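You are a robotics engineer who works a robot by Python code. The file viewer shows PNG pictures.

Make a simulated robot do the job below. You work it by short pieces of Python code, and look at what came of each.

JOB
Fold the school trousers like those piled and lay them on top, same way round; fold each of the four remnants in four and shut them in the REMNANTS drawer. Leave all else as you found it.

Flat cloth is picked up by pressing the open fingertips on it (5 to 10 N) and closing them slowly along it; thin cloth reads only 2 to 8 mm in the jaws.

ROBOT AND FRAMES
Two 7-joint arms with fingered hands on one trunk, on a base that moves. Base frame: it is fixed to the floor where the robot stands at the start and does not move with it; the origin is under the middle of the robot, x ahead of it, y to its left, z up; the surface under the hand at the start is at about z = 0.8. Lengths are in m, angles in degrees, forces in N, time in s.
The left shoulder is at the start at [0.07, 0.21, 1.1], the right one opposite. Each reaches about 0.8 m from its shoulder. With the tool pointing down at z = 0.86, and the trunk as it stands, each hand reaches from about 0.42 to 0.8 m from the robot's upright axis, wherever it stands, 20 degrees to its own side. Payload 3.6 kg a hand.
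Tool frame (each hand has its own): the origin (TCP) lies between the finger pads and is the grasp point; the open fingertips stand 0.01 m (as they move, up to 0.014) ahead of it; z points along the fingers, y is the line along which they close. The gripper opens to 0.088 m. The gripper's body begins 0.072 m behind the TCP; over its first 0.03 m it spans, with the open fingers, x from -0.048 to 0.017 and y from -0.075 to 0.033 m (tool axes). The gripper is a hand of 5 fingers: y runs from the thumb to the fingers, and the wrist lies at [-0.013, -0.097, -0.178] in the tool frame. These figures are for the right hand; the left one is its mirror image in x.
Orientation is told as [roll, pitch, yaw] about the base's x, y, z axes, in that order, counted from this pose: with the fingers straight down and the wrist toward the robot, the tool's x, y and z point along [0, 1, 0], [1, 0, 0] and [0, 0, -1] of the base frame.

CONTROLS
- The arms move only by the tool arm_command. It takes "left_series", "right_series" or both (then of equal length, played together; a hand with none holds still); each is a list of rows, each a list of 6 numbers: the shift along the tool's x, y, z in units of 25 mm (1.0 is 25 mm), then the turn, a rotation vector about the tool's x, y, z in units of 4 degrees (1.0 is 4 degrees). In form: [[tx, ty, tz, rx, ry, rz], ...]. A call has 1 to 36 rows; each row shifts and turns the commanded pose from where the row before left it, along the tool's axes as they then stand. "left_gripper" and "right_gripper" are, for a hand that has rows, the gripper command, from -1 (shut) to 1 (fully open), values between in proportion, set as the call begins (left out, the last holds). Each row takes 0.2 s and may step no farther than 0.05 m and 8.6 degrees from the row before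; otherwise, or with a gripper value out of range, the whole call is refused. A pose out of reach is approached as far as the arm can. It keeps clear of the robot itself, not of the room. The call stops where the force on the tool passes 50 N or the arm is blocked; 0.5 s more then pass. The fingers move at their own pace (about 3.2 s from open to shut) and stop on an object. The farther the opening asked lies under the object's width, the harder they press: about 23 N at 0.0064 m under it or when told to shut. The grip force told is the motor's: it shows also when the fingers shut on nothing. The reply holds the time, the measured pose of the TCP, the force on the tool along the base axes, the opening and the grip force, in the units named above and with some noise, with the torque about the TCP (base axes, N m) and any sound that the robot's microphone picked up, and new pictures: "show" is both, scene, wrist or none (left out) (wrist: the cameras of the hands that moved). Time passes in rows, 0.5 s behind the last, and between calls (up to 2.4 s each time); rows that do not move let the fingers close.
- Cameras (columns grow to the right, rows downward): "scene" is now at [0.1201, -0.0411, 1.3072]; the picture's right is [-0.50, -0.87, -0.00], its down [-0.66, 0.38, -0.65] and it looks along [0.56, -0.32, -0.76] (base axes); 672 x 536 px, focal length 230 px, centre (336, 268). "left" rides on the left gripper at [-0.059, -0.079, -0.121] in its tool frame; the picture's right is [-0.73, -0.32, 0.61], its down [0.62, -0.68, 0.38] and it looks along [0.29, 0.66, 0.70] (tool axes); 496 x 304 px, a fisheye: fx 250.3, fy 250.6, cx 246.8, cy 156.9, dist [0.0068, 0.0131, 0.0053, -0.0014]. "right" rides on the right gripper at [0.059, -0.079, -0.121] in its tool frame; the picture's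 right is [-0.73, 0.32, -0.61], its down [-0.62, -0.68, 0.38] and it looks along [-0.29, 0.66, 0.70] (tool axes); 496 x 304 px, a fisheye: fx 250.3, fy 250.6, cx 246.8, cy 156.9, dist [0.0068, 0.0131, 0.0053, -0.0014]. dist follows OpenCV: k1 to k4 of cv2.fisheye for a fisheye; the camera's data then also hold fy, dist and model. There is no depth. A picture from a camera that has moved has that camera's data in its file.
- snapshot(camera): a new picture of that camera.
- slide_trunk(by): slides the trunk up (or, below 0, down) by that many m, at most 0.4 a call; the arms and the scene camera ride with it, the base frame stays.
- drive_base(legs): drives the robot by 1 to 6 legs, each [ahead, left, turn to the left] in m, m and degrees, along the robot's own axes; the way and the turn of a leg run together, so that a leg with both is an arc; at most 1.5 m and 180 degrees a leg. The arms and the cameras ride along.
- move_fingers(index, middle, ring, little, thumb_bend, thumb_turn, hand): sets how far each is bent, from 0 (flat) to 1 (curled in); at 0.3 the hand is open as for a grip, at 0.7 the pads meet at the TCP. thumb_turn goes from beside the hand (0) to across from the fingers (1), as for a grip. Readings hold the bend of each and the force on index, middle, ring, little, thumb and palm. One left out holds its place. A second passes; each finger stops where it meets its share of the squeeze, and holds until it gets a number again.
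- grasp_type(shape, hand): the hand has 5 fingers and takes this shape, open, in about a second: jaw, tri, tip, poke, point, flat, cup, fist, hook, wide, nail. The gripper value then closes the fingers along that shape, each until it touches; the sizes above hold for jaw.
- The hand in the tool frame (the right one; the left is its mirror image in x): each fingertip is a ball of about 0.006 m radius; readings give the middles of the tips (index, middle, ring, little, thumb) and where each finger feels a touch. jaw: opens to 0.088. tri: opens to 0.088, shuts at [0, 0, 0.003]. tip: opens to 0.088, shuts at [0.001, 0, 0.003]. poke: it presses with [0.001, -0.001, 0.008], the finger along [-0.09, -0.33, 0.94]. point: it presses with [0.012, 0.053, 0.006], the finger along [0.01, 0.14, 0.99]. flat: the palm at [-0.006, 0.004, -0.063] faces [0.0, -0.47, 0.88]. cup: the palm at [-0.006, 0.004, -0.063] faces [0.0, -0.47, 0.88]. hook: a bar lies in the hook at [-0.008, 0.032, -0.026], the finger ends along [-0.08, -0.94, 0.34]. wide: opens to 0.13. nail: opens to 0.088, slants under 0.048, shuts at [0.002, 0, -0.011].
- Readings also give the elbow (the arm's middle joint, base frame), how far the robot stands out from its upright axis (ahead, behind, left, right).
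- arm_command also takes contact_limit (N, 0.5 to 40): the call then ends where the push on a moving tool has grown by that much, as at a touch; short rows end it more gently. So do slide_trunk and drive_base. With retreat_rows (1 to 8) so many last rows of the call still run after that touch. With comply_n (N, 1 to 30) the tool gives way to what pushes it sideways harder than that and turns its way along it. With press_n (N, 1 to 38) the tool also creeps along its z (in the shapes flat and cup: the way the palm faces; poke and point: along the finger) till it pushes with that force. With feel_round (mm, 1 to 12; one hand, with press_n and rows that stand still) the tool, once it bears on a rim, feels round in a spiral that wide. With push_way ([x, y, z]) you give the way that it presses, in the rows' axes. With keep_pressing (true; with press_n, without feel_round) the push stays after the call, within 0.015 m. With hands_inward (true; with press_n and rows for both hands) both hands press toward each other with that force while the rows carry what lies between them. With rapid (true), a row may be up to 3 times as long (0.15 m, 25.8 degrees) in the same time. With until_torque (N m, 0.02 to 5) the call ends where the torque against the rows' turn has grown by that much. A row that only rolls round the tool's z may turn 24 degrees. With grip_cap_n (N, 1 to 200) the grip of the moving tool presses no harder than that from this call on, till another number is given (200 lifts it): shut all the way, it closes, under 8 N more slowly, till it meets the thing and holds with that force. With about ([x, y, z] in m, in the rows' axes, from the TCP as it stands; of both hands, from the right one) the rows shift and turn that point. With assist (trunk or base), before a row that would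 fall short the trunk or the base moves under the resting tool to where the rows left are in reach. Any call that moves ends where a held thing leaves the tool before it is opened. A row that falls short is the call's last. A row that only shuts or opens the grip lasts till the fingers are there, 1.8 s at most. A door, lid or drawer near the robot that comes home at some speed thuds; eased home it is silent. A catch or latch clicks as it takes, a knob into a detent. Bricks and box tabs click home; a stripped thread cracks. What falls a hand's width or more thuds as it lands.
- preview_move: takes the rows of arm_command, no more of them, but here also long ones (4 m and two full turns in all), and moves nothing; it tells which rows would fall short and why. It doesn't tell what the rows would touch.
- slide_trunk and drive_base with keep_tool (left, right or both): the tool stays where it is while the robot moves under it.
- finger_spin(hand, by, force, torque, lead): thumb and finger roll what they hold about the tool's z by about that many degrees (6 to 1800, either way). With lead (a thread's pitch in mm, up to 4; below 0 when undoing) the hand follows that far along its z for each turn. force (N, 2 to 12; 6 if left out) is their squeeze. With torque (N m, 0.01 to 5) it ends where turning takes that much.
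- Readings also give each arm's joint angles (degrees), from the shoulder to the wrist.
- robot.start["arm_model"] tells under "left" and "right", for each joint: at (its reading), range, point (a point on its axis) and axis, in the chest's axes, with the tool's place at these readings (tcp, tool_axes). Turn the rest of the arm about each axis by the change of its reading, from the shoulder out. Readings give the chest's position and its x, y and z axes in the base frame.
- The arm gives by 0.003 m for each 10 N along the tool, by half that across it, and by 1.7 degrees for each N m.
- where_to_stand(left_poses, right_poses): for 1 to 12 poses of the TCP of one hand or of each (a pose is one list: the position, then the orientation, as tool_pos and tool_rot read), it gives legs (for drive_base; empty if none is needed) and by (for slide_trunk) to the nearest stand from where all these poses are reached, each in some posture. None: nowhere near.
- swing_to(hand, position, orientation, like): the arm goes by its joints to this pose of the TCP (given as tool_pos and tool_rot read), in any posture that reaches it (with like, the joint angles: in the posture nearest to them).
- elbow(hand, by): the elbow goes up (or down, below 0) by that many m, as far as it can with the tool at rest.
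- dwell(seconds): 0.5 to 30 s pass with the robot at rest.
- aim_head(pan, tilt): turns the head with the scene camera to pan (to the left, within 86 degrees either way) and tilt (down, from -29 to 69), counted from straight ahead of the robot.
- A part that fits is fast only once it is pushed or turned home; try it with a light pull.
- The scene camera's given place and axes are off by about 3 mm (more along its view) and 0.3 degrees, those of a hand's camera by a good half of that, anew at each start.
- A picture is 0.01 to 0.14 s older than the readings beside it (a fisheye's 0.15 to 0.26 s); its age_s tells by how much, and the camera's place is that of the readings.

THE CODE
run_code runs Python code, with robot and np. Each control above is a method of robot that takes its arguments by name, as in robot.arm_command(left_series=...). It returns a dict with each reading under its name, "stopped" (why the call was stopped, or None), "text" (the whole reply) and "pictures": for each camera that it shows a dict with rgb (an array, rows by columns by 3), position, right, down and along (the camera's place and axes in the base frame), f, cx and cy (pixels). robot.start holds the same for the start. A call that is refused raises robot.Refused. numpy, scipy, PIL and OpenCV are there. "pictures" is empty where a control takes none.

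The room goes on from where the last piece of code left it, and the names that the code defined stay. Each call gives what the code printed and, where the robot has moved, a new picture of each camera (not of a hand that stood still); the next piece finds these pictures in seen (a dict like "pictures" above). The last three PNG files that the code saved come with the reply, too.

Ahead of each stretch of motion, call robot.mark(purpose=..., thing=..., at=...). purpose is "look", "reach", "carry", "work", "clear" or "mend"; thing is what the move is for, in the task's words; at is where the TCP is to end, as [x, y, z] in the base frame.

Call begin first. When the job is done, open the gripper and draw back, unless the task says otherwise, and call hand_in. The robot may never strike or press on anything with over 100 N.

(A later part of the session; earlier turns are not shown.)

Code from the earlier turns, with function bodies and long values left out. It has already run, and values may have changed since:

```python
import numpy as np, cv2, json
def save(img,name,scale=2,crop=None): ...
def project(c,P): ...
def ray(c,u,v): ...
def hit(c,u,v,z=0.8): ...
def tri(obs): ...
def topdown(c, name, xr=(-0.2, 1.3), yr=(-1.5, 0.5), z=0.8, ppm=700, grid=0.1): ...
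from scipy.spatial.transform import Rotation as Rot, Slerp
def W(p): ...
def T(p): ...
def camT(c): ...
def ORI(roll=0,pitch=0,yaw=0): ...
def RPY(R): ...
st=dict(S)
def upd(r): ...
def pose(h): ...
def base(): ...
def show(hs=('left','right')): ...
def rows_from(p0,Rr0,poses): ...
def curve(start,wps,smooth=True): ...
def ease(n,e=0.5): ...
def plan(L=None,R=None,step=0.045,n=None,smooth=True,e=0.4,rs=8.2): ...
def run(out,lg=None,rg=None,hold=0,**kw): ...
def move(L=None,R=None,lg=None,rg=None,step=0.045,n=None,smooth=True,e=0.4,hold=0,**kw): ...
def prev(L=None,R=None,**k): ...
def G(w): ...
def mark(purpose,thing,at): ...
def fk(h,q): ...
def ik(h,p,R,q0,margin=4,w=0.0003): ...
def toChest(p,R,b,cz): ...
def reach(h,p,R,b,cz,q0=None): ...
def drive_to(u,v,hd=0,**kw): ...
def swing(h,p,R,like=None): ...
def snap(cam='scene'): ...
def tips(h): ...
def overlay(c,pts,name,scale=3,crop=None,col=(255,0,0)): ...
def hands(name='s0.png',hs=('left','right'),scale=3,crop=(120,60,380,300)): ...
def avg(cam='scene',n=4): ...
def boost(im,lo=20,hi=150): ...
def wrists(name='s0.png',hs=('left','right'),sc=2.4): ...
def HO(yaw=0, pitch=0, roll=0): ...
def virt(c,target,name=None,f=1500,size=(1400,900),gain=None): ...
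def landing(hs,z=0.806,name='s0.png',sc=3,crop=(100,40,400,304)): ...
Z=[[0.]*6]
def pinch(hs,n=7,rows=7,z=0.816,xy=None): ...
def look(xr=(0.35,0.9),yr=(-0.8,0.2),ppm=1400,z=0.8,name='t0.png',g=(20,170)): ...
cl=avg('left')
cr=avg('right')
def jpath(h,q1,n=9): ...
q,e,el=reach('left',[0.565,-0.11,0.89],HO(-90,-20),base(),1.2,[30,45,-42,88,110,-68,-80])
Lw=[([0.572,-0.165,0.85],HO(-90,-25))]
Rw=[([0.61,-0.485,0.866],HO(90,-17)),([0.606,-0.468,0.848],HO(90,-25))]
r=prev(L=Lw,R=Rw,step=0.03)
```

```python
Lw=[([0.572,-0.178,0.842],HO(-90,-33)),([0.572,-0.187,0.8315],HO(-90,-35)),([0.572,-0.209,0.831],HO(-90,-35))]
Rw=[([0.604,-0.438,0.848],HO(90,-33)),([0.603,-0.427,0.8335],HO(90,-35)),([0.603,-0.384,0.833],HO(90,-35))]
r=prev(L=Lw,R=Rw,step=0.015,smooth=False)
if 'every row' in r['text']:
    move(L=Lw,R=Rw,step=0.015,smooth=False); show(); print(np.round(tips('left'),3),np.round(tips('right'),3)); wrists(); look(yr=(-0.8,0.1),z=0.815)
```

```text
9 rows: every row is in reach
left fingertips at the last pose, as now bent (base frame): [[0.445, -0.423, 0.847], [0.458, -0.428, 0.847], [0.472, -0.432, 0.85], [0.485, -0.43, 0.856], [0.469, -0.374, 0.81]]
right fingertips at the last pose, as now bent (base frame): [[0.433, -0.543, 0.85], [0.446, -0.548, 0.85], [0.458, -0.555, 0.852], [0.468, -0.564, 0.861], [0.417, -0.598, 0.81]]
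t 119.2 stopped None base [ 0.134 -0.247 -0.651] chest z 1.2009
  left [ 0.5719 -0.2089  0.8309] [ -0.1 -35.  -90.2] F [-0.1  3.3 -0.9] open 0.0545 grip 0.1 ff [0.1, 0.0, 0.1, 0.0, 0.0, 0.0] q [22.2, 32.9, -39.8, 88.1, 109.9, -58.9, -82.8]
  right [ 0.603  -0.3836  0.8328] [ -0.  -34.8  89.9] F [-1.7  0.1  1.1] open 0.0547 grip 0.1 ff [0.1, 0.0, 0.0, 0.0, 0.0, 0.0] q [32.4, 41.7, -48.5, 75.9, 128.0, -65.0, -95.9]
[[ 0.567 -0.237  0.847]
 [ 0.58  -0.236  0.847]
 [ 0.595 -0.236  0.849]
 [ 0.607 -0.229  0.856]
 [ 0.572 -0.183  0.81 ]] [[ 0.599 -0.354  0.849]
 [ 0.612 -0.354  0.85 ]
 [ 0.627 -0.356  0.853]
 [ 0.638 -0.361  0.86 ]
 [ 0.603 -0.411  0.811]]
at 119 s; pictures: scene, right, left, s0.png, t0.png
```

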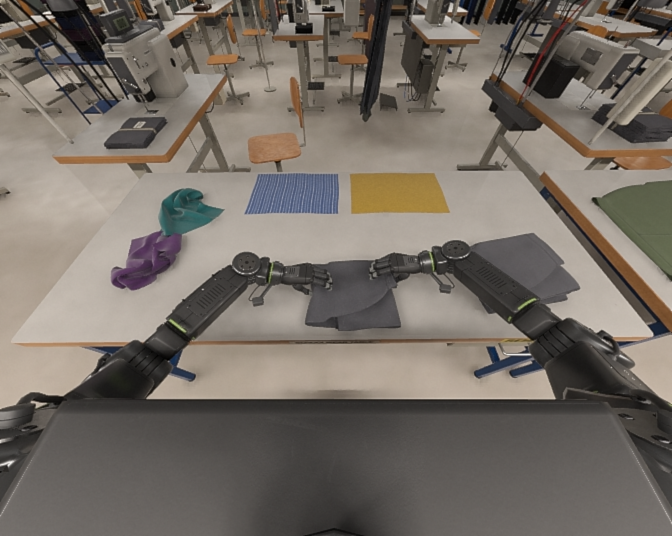

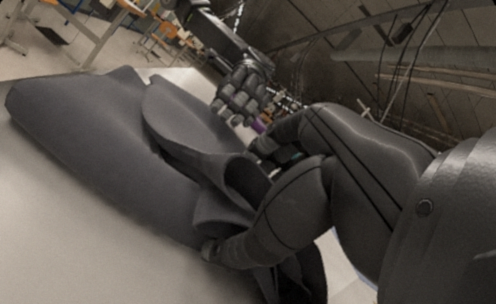

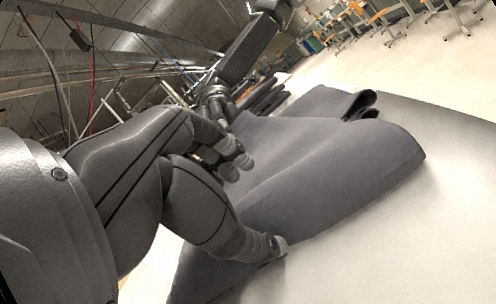

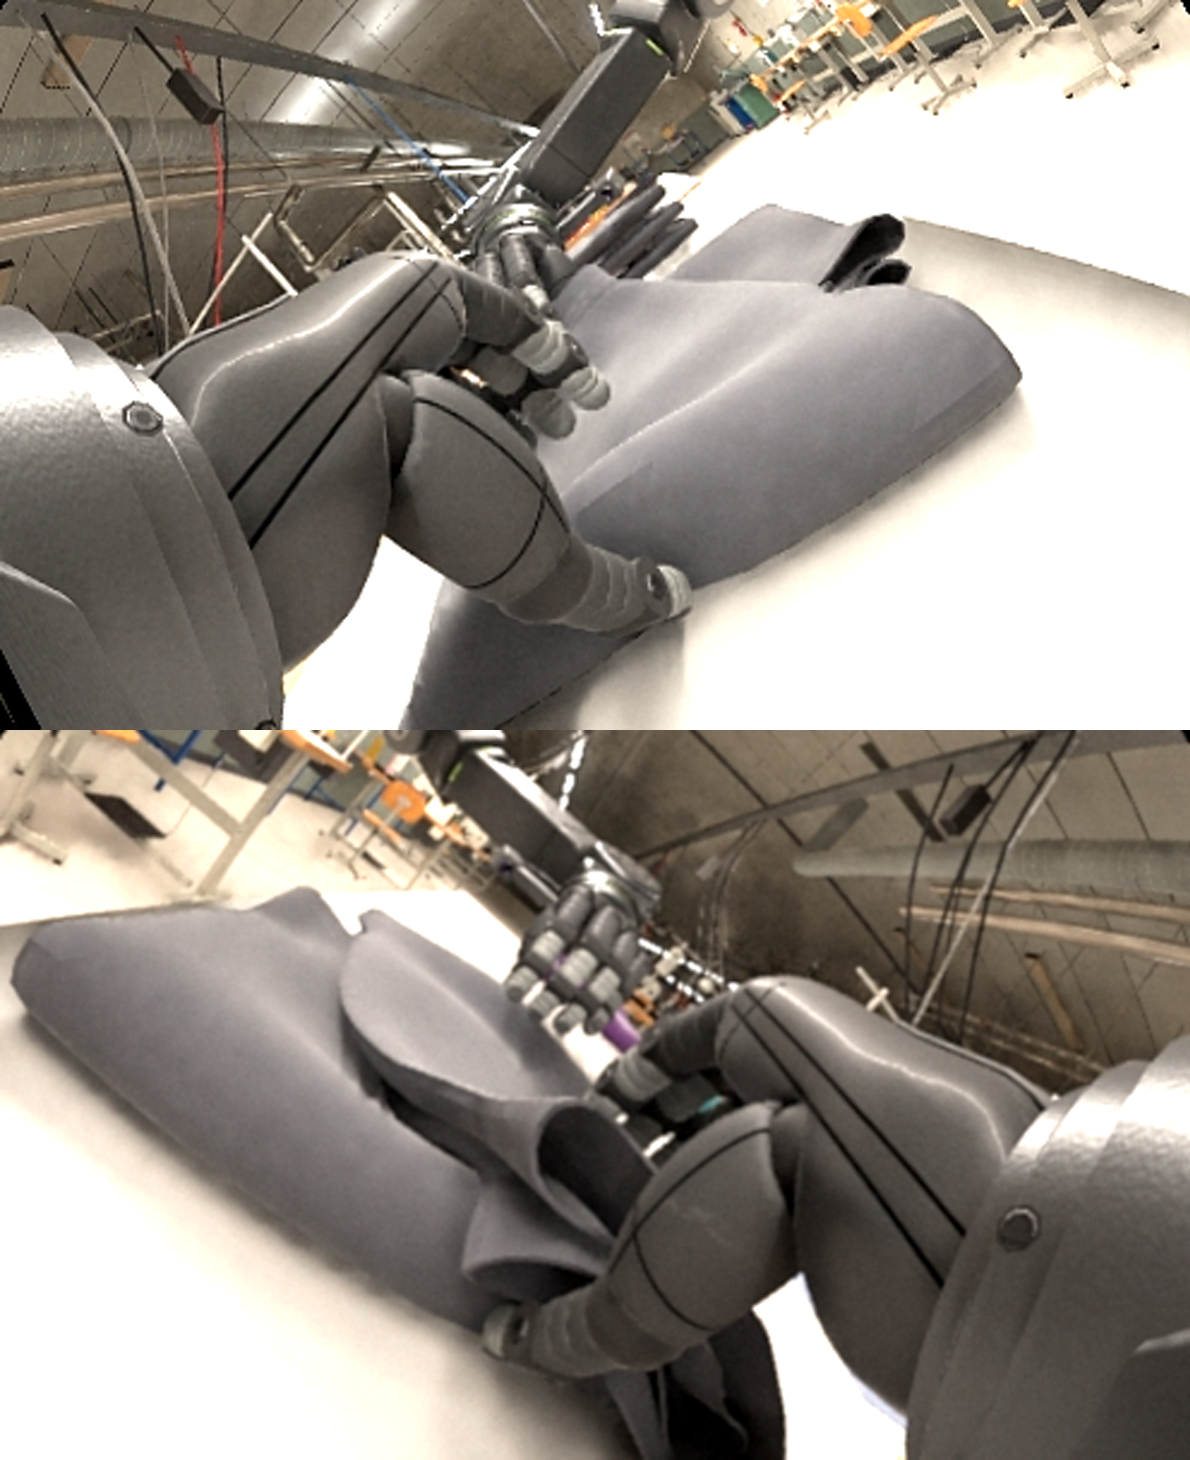

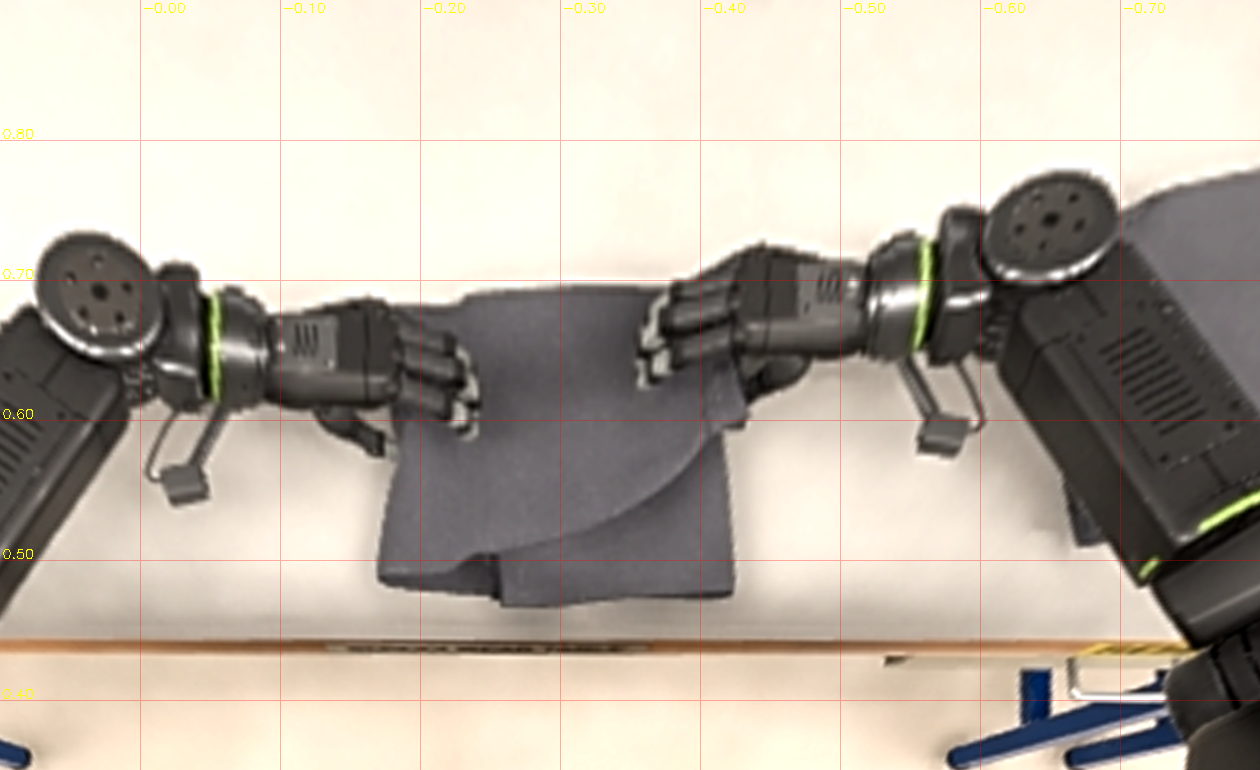

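```python
tt=np.array([0,-0.026,0.003])
RL=HO(-90,-8); RR=HO(90,-8)
pl=np.array([0.572,-0.182,0.8105])-RL@tt; prr=np.array([0.603,-0.413,0.8105])-RR@tt
print(pl,prr)
mark('reach','school trousers',prr)
move(L=[(pl,RL)],R=[(prr,RR)],lg=G(0.04),rg=G(0.04),n=6)
show()
upd(robot.arm_command(left_series=Z*3,right_series=Z*3,press_n=8)); show()
upd(robot.arm_command(left_series=Z*9,right_series=Z*9,press_n=8,left_gripper=-1,right_gripper=-1)); show()
wrists(name='s1.png'); look(yr=(-0.8,0.1),z=0.815)
```

```text
[ 0.572      -0.20732945  0.8170893 ] [ 0.603      -0.38767055  0.8170893 ]
t 121.3 stopped None base [ 0.134 -0.247 -0.651] chest z 1.2012
  left [ 0.5713 -0.2074  0.8179] [ -0.1  -8.2 -90. ] F [0.1 0.6 1. ] open 0.0403 grip 0.0 ff [0.1, 0.0, 0.0, 0.0, 0.0, 0.1] q [35.2, 35.5, -55.6, 97.2, 81.5, -58.9, -51.0]
  right [ 0.6032 -0.3875  0.818 ] [ 0.1 -8.6 89.9] F [-0.8 -0.7  2.8] open 0.0407 grip 0.1 ff [0.0, 0.0, 0.1, 0.0, 0.0, 0.0] q [43.3, 44.9, -62.0, 87.7, 101.4, -58.1, -68.9]
t 122.5 stopped None base [ 0.134 -0.247 -0.651] chest z 1.2012
  left [ 0.5712 -0.2079  0.8149] [  0.   -8.4 -89.9] F [0.1 1.  4.1] open 0.0403 grip 0.1 ff [0.0, 0.1, 0.0, 0.0, 0.0, 0.1] q [34.9, 35.2, -55.6, 96.6, 81.6, -58.5, -51.6]
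  right [ 0.603  -0.3875  0.8169] [ 0.1 -8.7 89.9] F [-1.4 -1.1  6.4] open 0.0382 grip 0.1 ff [0.0, 0.0, 0.1, 0.0, 0.1, 0.0] q [43.2, 44.7, -61.9, 87.5, 101.4, -58.1, -69.2]
t 125.9 stopped None base [ 0.134 -0.247 -0.651] chest z 1.2012
  left [ 0.5714 -0.2095  0.8164] [  0.2  -8.6 -90. ] F [ 1.6 -3.8  8.3] open 0.018 grip 22.8 ff [0.0, 0.0, 0.2, 0.1, 0.0, 0.0] q [35.0, 35.1, -55.6, 96.7, 81.5, -58.5, -51.5]
  right [ 0.6027 -0.3849  0.8193] [ 0.  -8.8 89.9] F [0.4 5.2 9. ] open 0.022 grip 22.8 ff [0.0, 0.1, 0.0, 0.0, 0.0, 0.1] q [43.3, 44.7, -61.9, 87.8, 101.3, -58.1, -68.8]
at 126 s; pictures: scene, right, left, s1.png, t0.png
```

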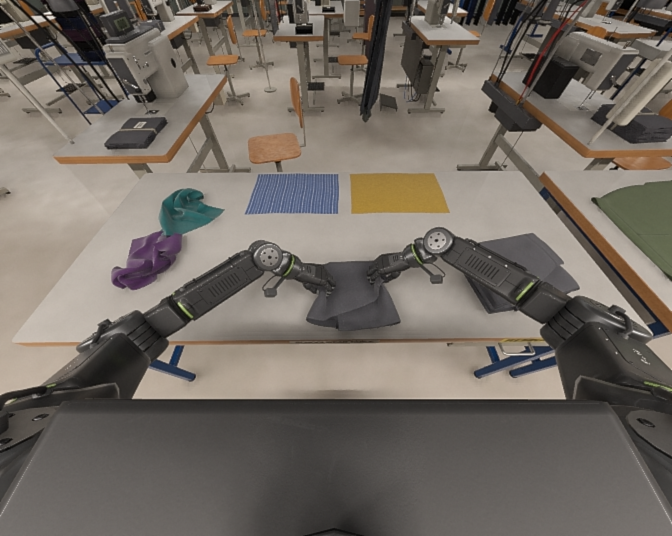

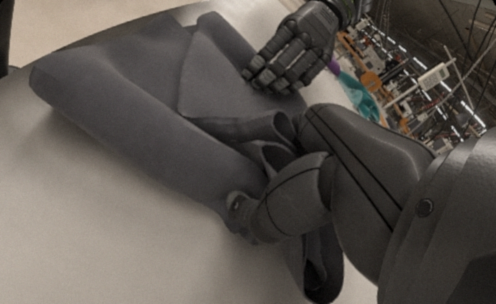

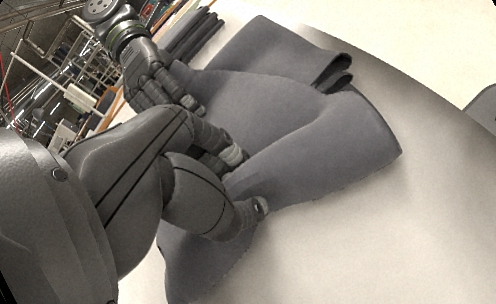

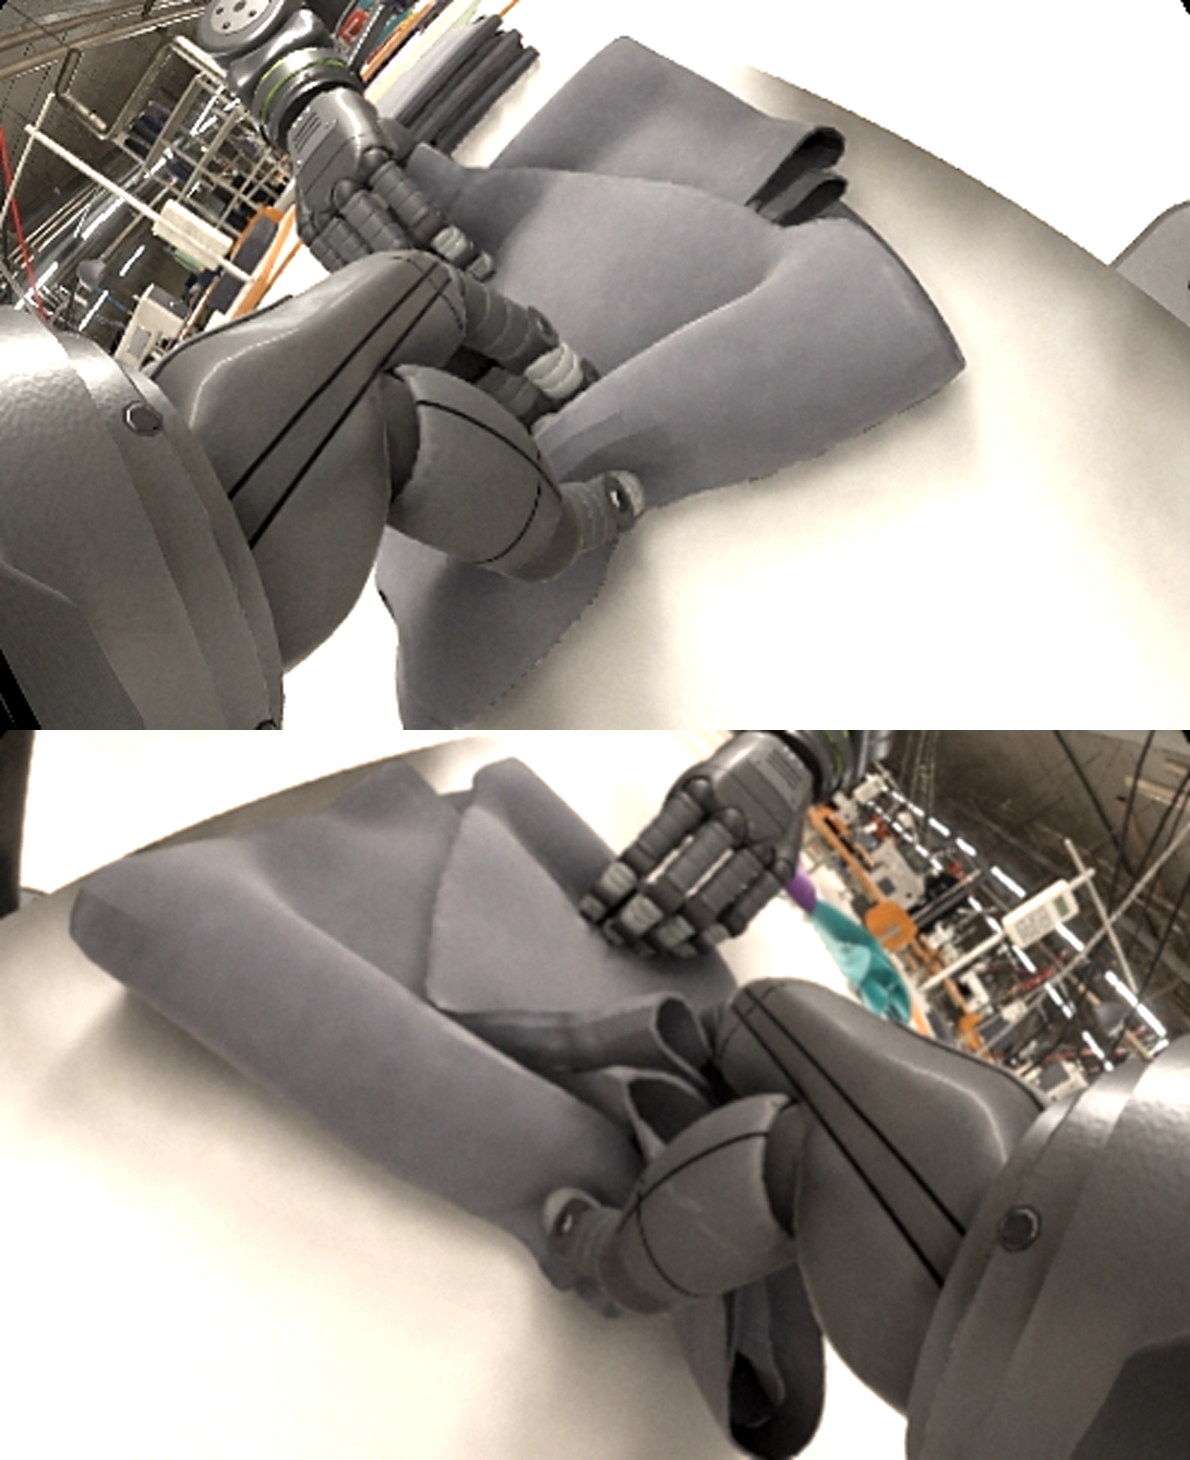

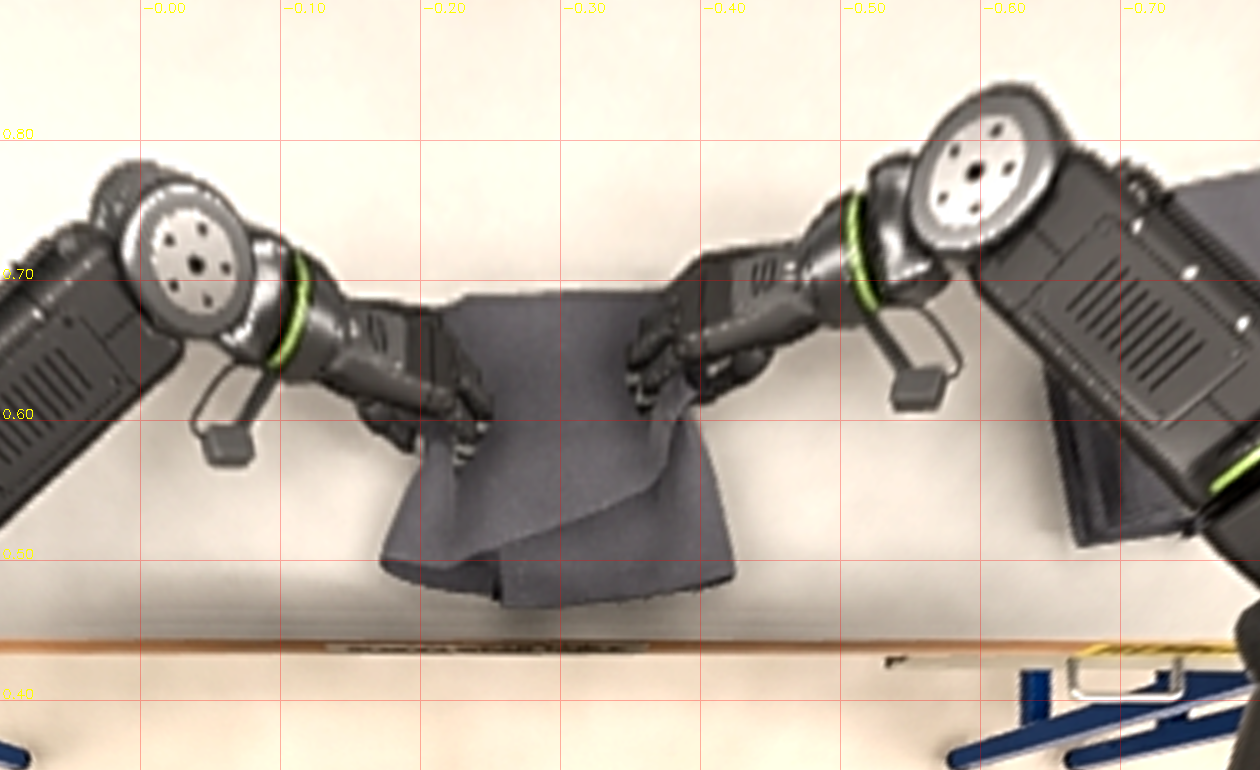

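```python
mark('carry','school trousers',[0.645,-0.87,0.885])
move(L=[([0.572,-0.211,0.865],None)],R=[([0.603,-0.383,0.868],None)],step=0.015); show()
wrists(name='s1.png'); look(yr=(-0.8,0.1),z=0.85)
```

```text
t 127.3 stopped None base [ 0.134 -0.247 -0.651] chest z 1.2011
  left [ 0.5718 -0.2105  0.8603] [ -0.1  -8.  -90. ] F [ 0.5 -2.6 -1.4] open 0.0148 grip 23.0 ff [0.0, 0.1, 0.0, 0.0, 0.0, 0.0] q [38.3, 36.6, -54.3, 102.6, 81.5, -62.5, -44.7]
  right [ 0.6027 -0.3839  0.8626] [ 0.1 -8.3 89.9] F [-1.   3.9 -1.4] open 0.0169 grip 22.8 ff [0.1, 0.0, 0.0, 0.0, 0.0, 0.0] q [46.4, 47.2, -60.6, 94.1, 100.6, -60.8, -62.0]
at 128 s; pictures: scene, right, left, s1.png, t0.png
```

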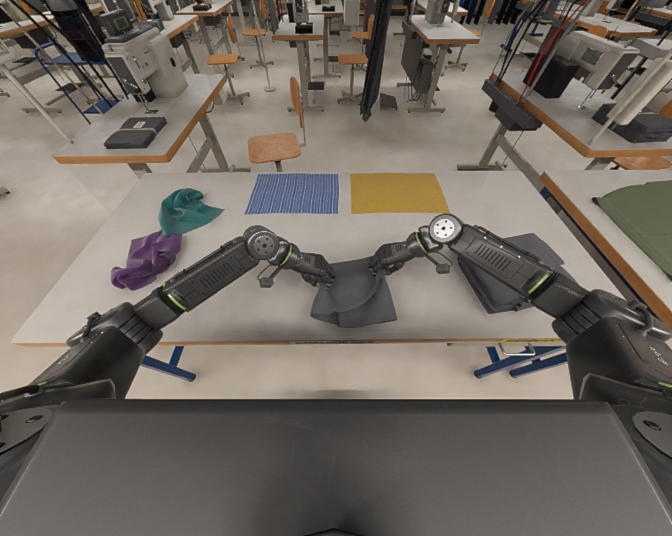

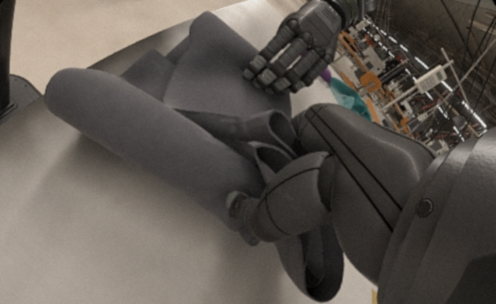

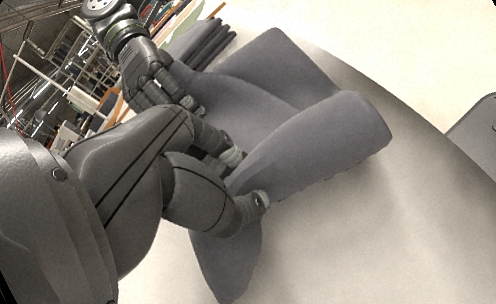

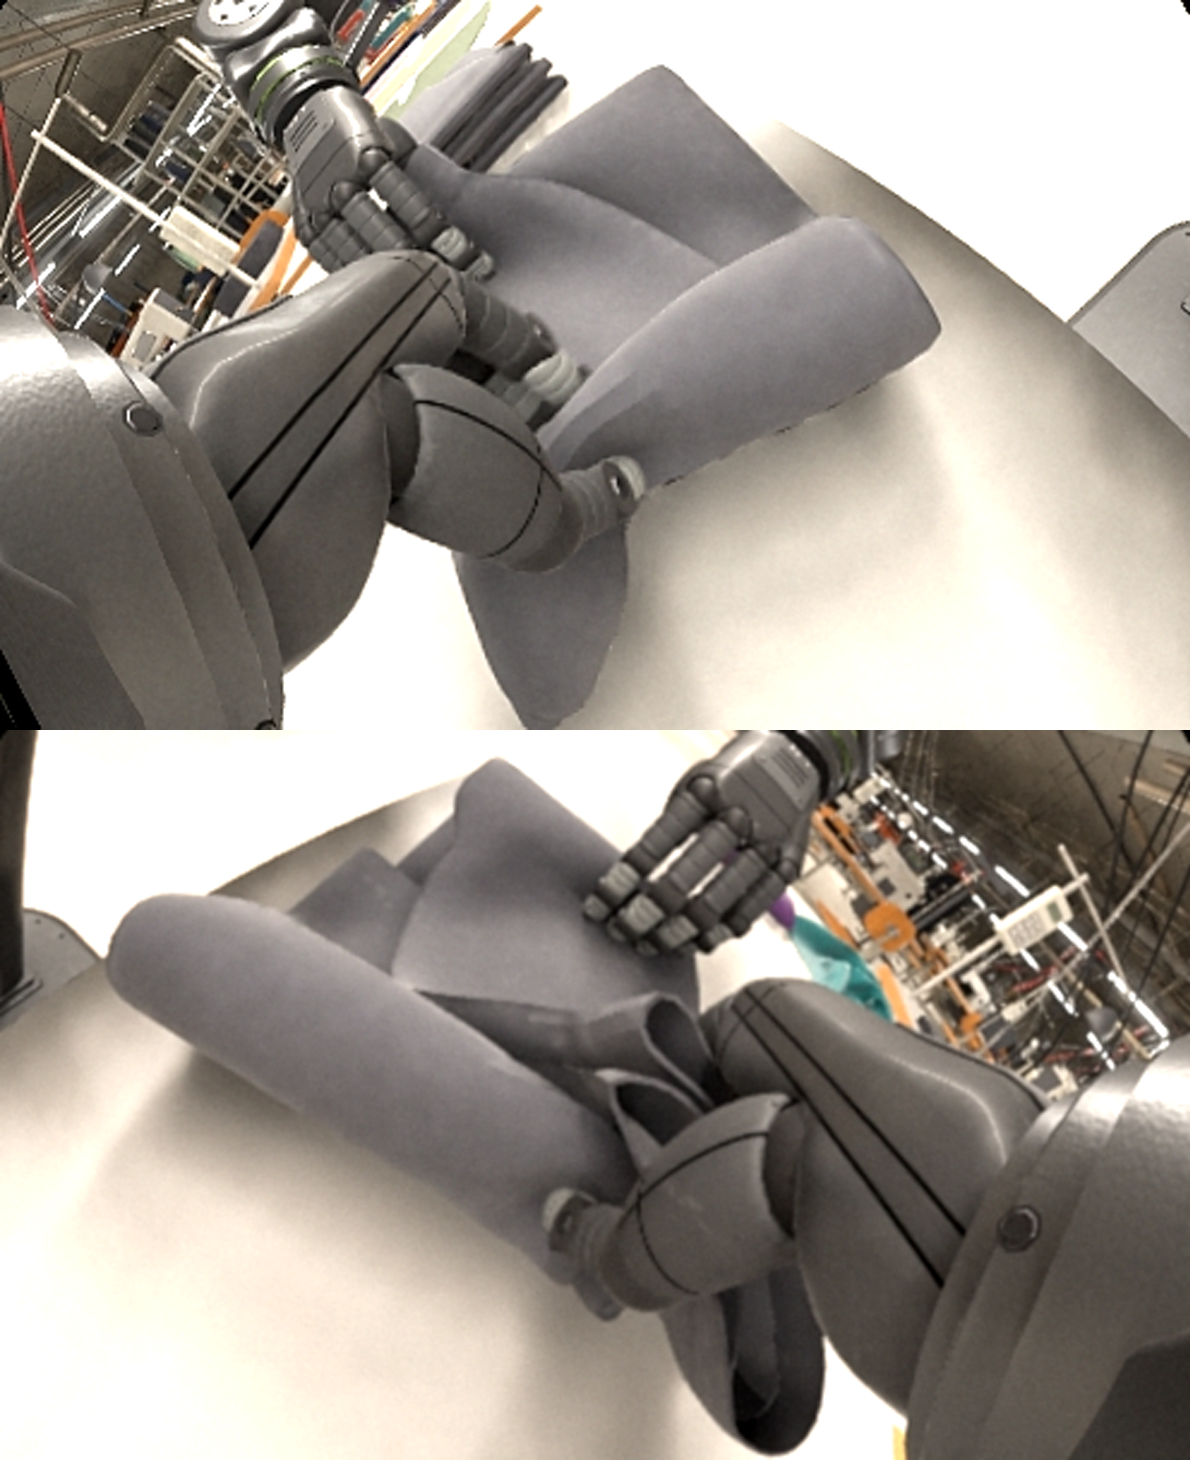

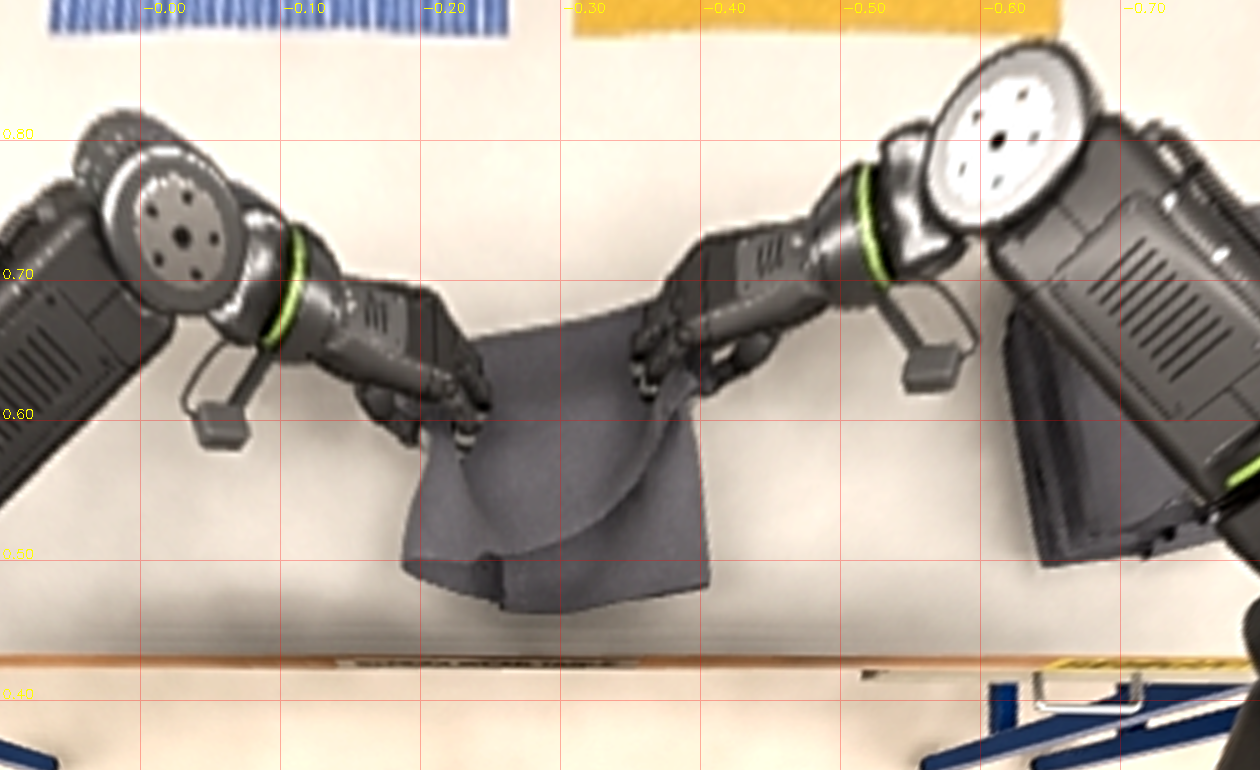

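```python
A=np.array([[0.697,-0.432],[0.482,-0.173],[0.685,-0.177],[0.472,-0.424],[0.587,-0.44]])
B=np.array([[0.765,-0.89],[0.51,-0.675],[0.70,-0.64],[0.56,-0.915],[0.645,-0.92]])+[0,0.006]
a0=A-A.mean(0); b0=B-B.mean(0)
ang=np.arctan2((a0[:,0]*b0[:,1]-a0[:,1]*b0[:,0]).sum(),(a0*b0).sum()); R2=np.array([[np.cos(ang),-np.sin(ang)],[np.sin(ang),np.cos(ang)]])
tf=lambda p:R2@(np.array(p)-A.mean(0))+B.mean(0)
print(np.degrees(ang),np.round([tf(p) for p in A]-B,3))
TL=tf([0.5714,-0.212]); TR=tf([0.6027,-0.382]); print(TL,TR)
sh=np.array([0.02,-0.50])   # carried by the base
ya=np.degrees(ang)
Lw=[([0.572,-0.212,0.93],HO(-90+3,-8)),(np.r_[TL-sh,0.965],HO(-90+ya,-8))]
Rw=[([0.604,-0.382,0.932],HO(90+3,-8)),(np.r_[TR-sh,0.967],HO(90+ya,-8))]
for h,w in(('left',Lw),('right',Rw)): print(reach(h,w[-1][0],w[-1][1],base(),1.2,st[h+'_joint angles']))
r=prev(L=Lw,R=Rw,step=0.025)
if 'every row' in r['text']:
    move(L=Lw,R=Rw,step=0.025); show(); wrists(name='s1.png'); look(yr=(-1.0,0.0),z=0.862)
```

```text
10.76895186967393 [[ 0.001  0.002]
 [-0.004  0.001]
 [ 0.006  0.   ]
 [-0.017 -0.007]
 [ 0.014  0.004]]
[ 0.60113377 -0.68933046] [ 0.66364686 -0.85048815]
(array([ 45.,  41., -48., 114.,  80., -68., -23.]), np.float64(0.0), array([0.26, 0.4 , 1.04]))
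(array([ 63.,  38., -62.,  84., 108., -77., -64.]), np.float64(0.0), array([ 0.31, -0.38,  1.1 ]))
7 rows: every row is in reach
left fingertips at the last pose, as now bent (base frame): [[0.468, -0.4, 0.964], [0.482, -0.402, 0.965], [0.496, -0.402, 0.967], [0.51, -0.4, 0.977], [0.473, -0.381, 0.965]]
right fingertips at the last pose, as now bent (base frame): [[0.476, -0.536, 0.967], [0.489, -0.541, 0.968], [0.503, -0.547, 0.969], [0.514, -0.552, 0.98], [0.476, -0.558, 0.969]]
t 129.9 stopped None base [ 0.134 -0.247 -0.651] chest z 1.2009
  left [ 0.5814 -0.1892  0.9649] [  0.   -8.  -79.3] F [ 0.9 -2.  -1.4] open 0.0144 grip 22.9 ff [0.0, 0.0, 0.1, 0.0, 0.1, 0.0] q [45.1, 42.4, -47.7, 114.7, 80.8, -67.6, -23.6]
  right [ 0.6436 -0.3511  0.9685] [-1.000e-01 -8.200e+00  1.007e+02] F [-1.4  1.7 -1. ] open 0.0151 grip 23.2 ff [0.0, 0.1, 0.1, 0.0, 0.0, 0.1] q [68.0, 39.8, -68.9, 85.3, 112.4, -72.6, -64.3]
at 132 s; pictures: scene, right, left, s1.png, t0.png
```

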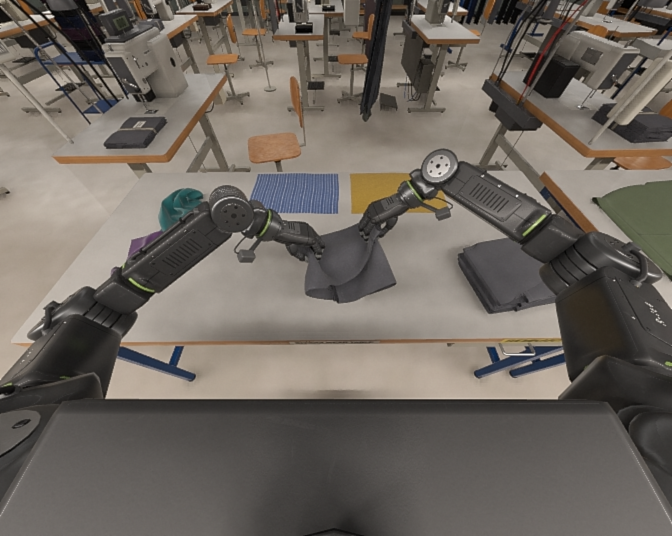

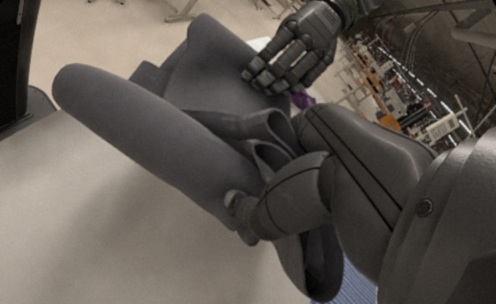

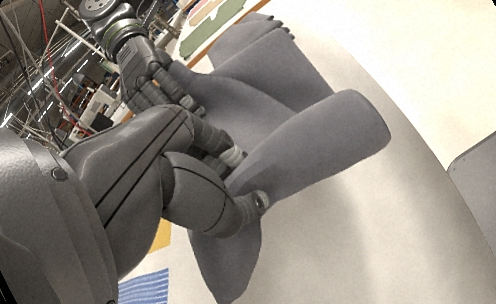

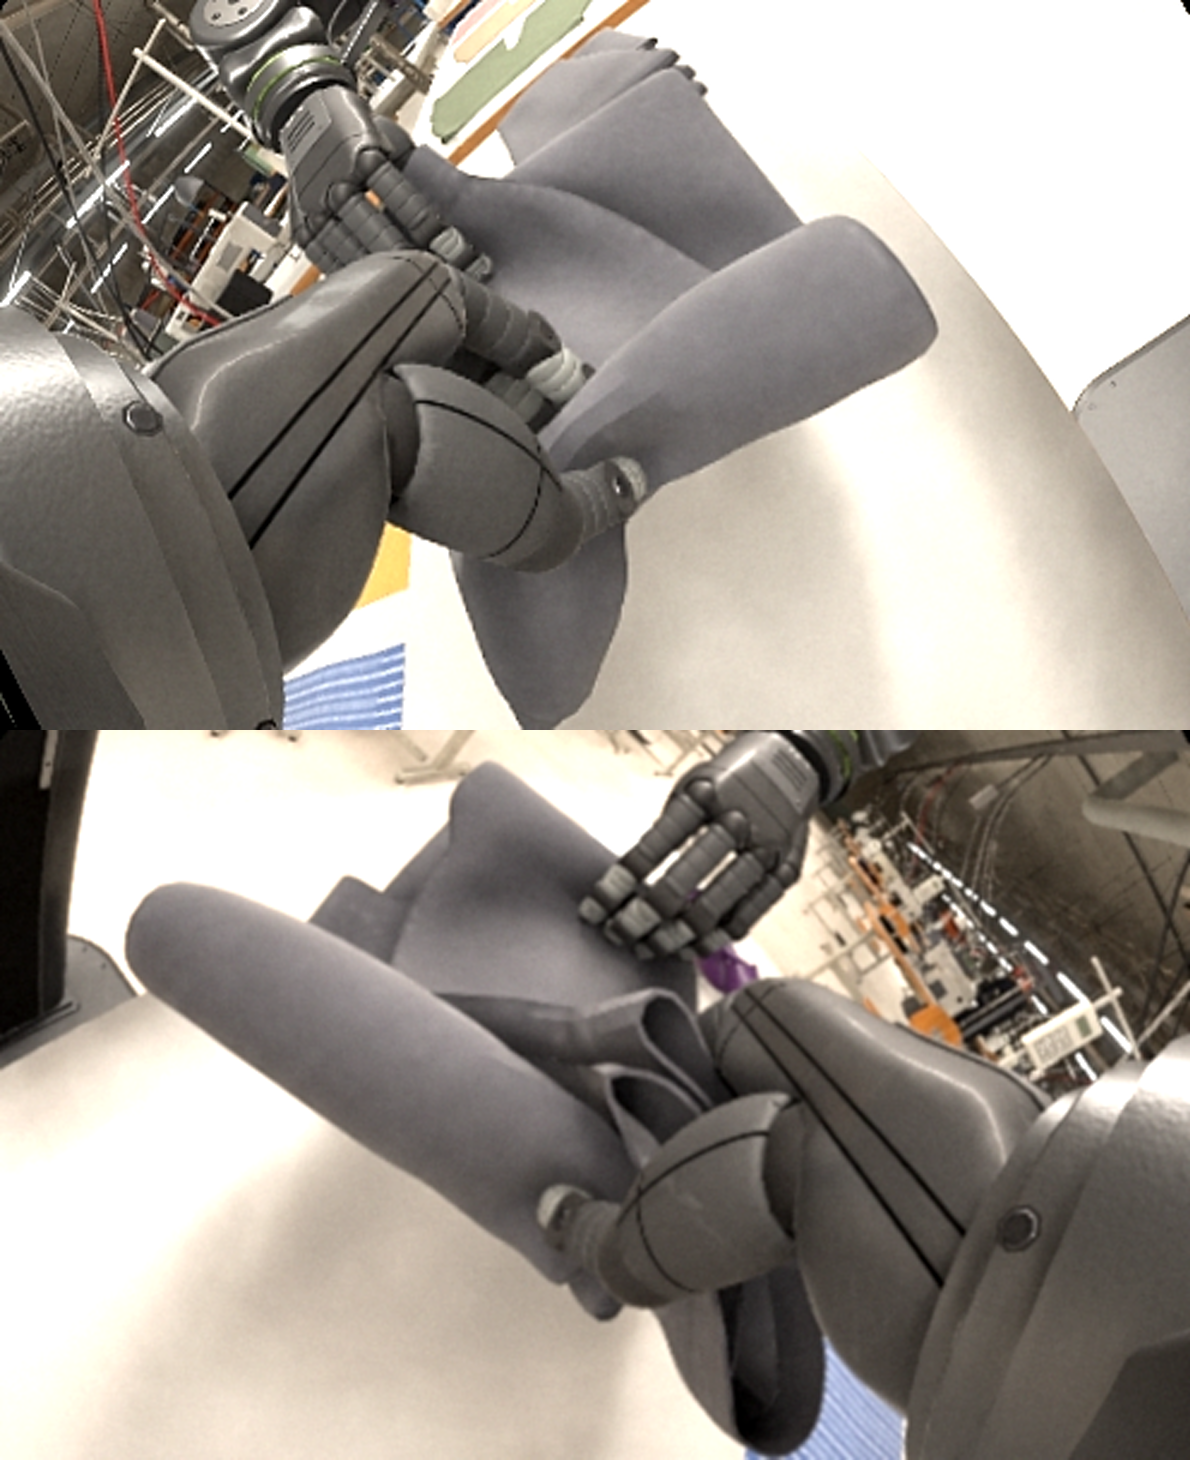

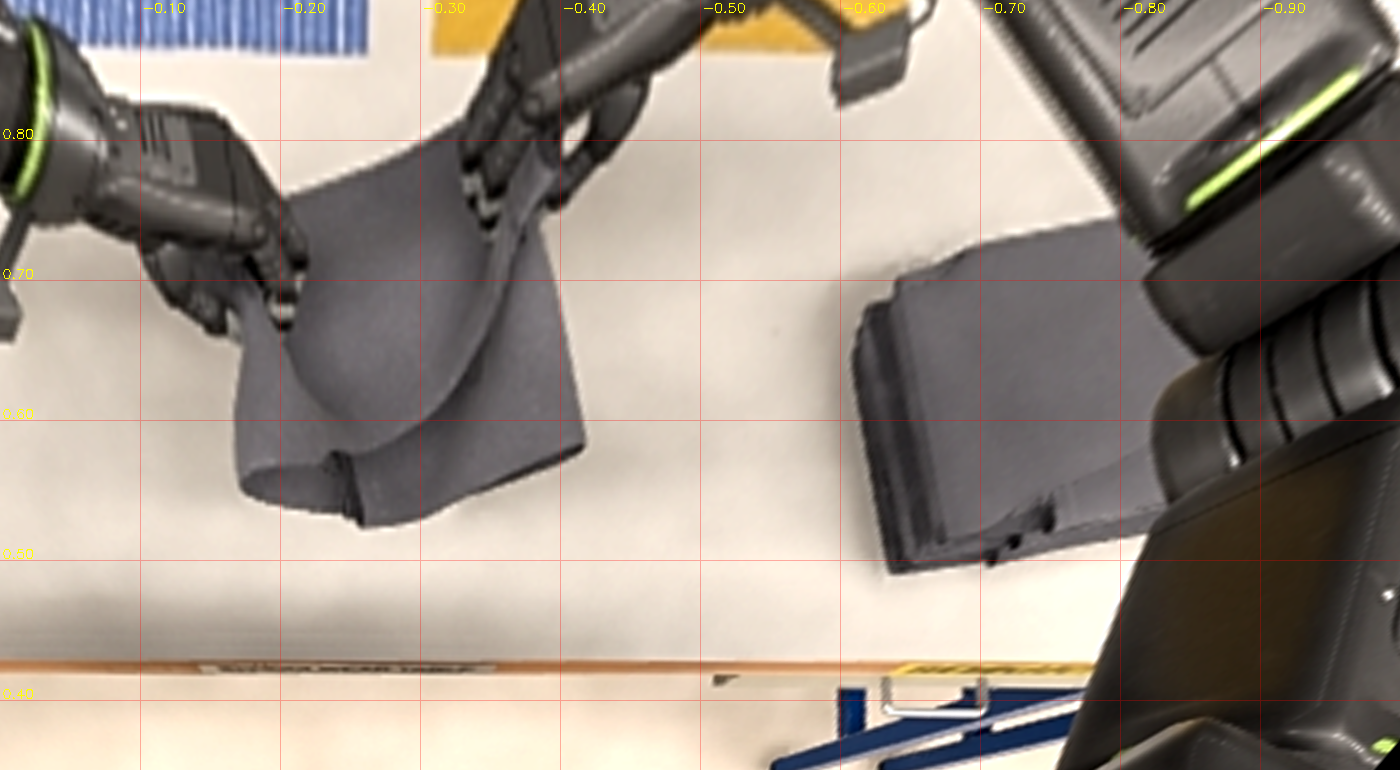

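```python
b=base(); print(b); r=drive_to(b[0]+sh[0],b[1]+sh[1],b[2]); show()
look(yr=(-1.2,-0.3),z=0.862); wrists(name='s1.png')
```

```text
(np.float64(0.1343747634364583), np.float64(-0.24662350445850828), np.float64(-0.650739713045315))
t 134.8 stopped None base [ 0.155 -0.751 -0.551] chest z 1.2009
  left [ 0.6035 -0.6895  0.9648] [ -0.1  -8.  -79.2] F [ 0.6 -1.6 -1.3] open 0.0144 grip 23.1 ff [0.0, 0.0, 0.1, 0.1, 0.0, 0.1] q [45.2, 42.3, -47.8, 114.7, 80.9, -67.7, -23.7]
  right [ 0.6657 -0.8512  0.9685] [ -0.   -8.1 100.8] F [-1.9  2.1 -0.5] open 0.0151 grip 22.5 ff [0.1, 0.1, 0.0, 0.0, 0.1, 0.0] q [68.0, 39.7, -68.9, 85.2, 112.4, -72.7, -64.3]
at 135 s; pictures: scene, right, left, t0.png, s1.png
```

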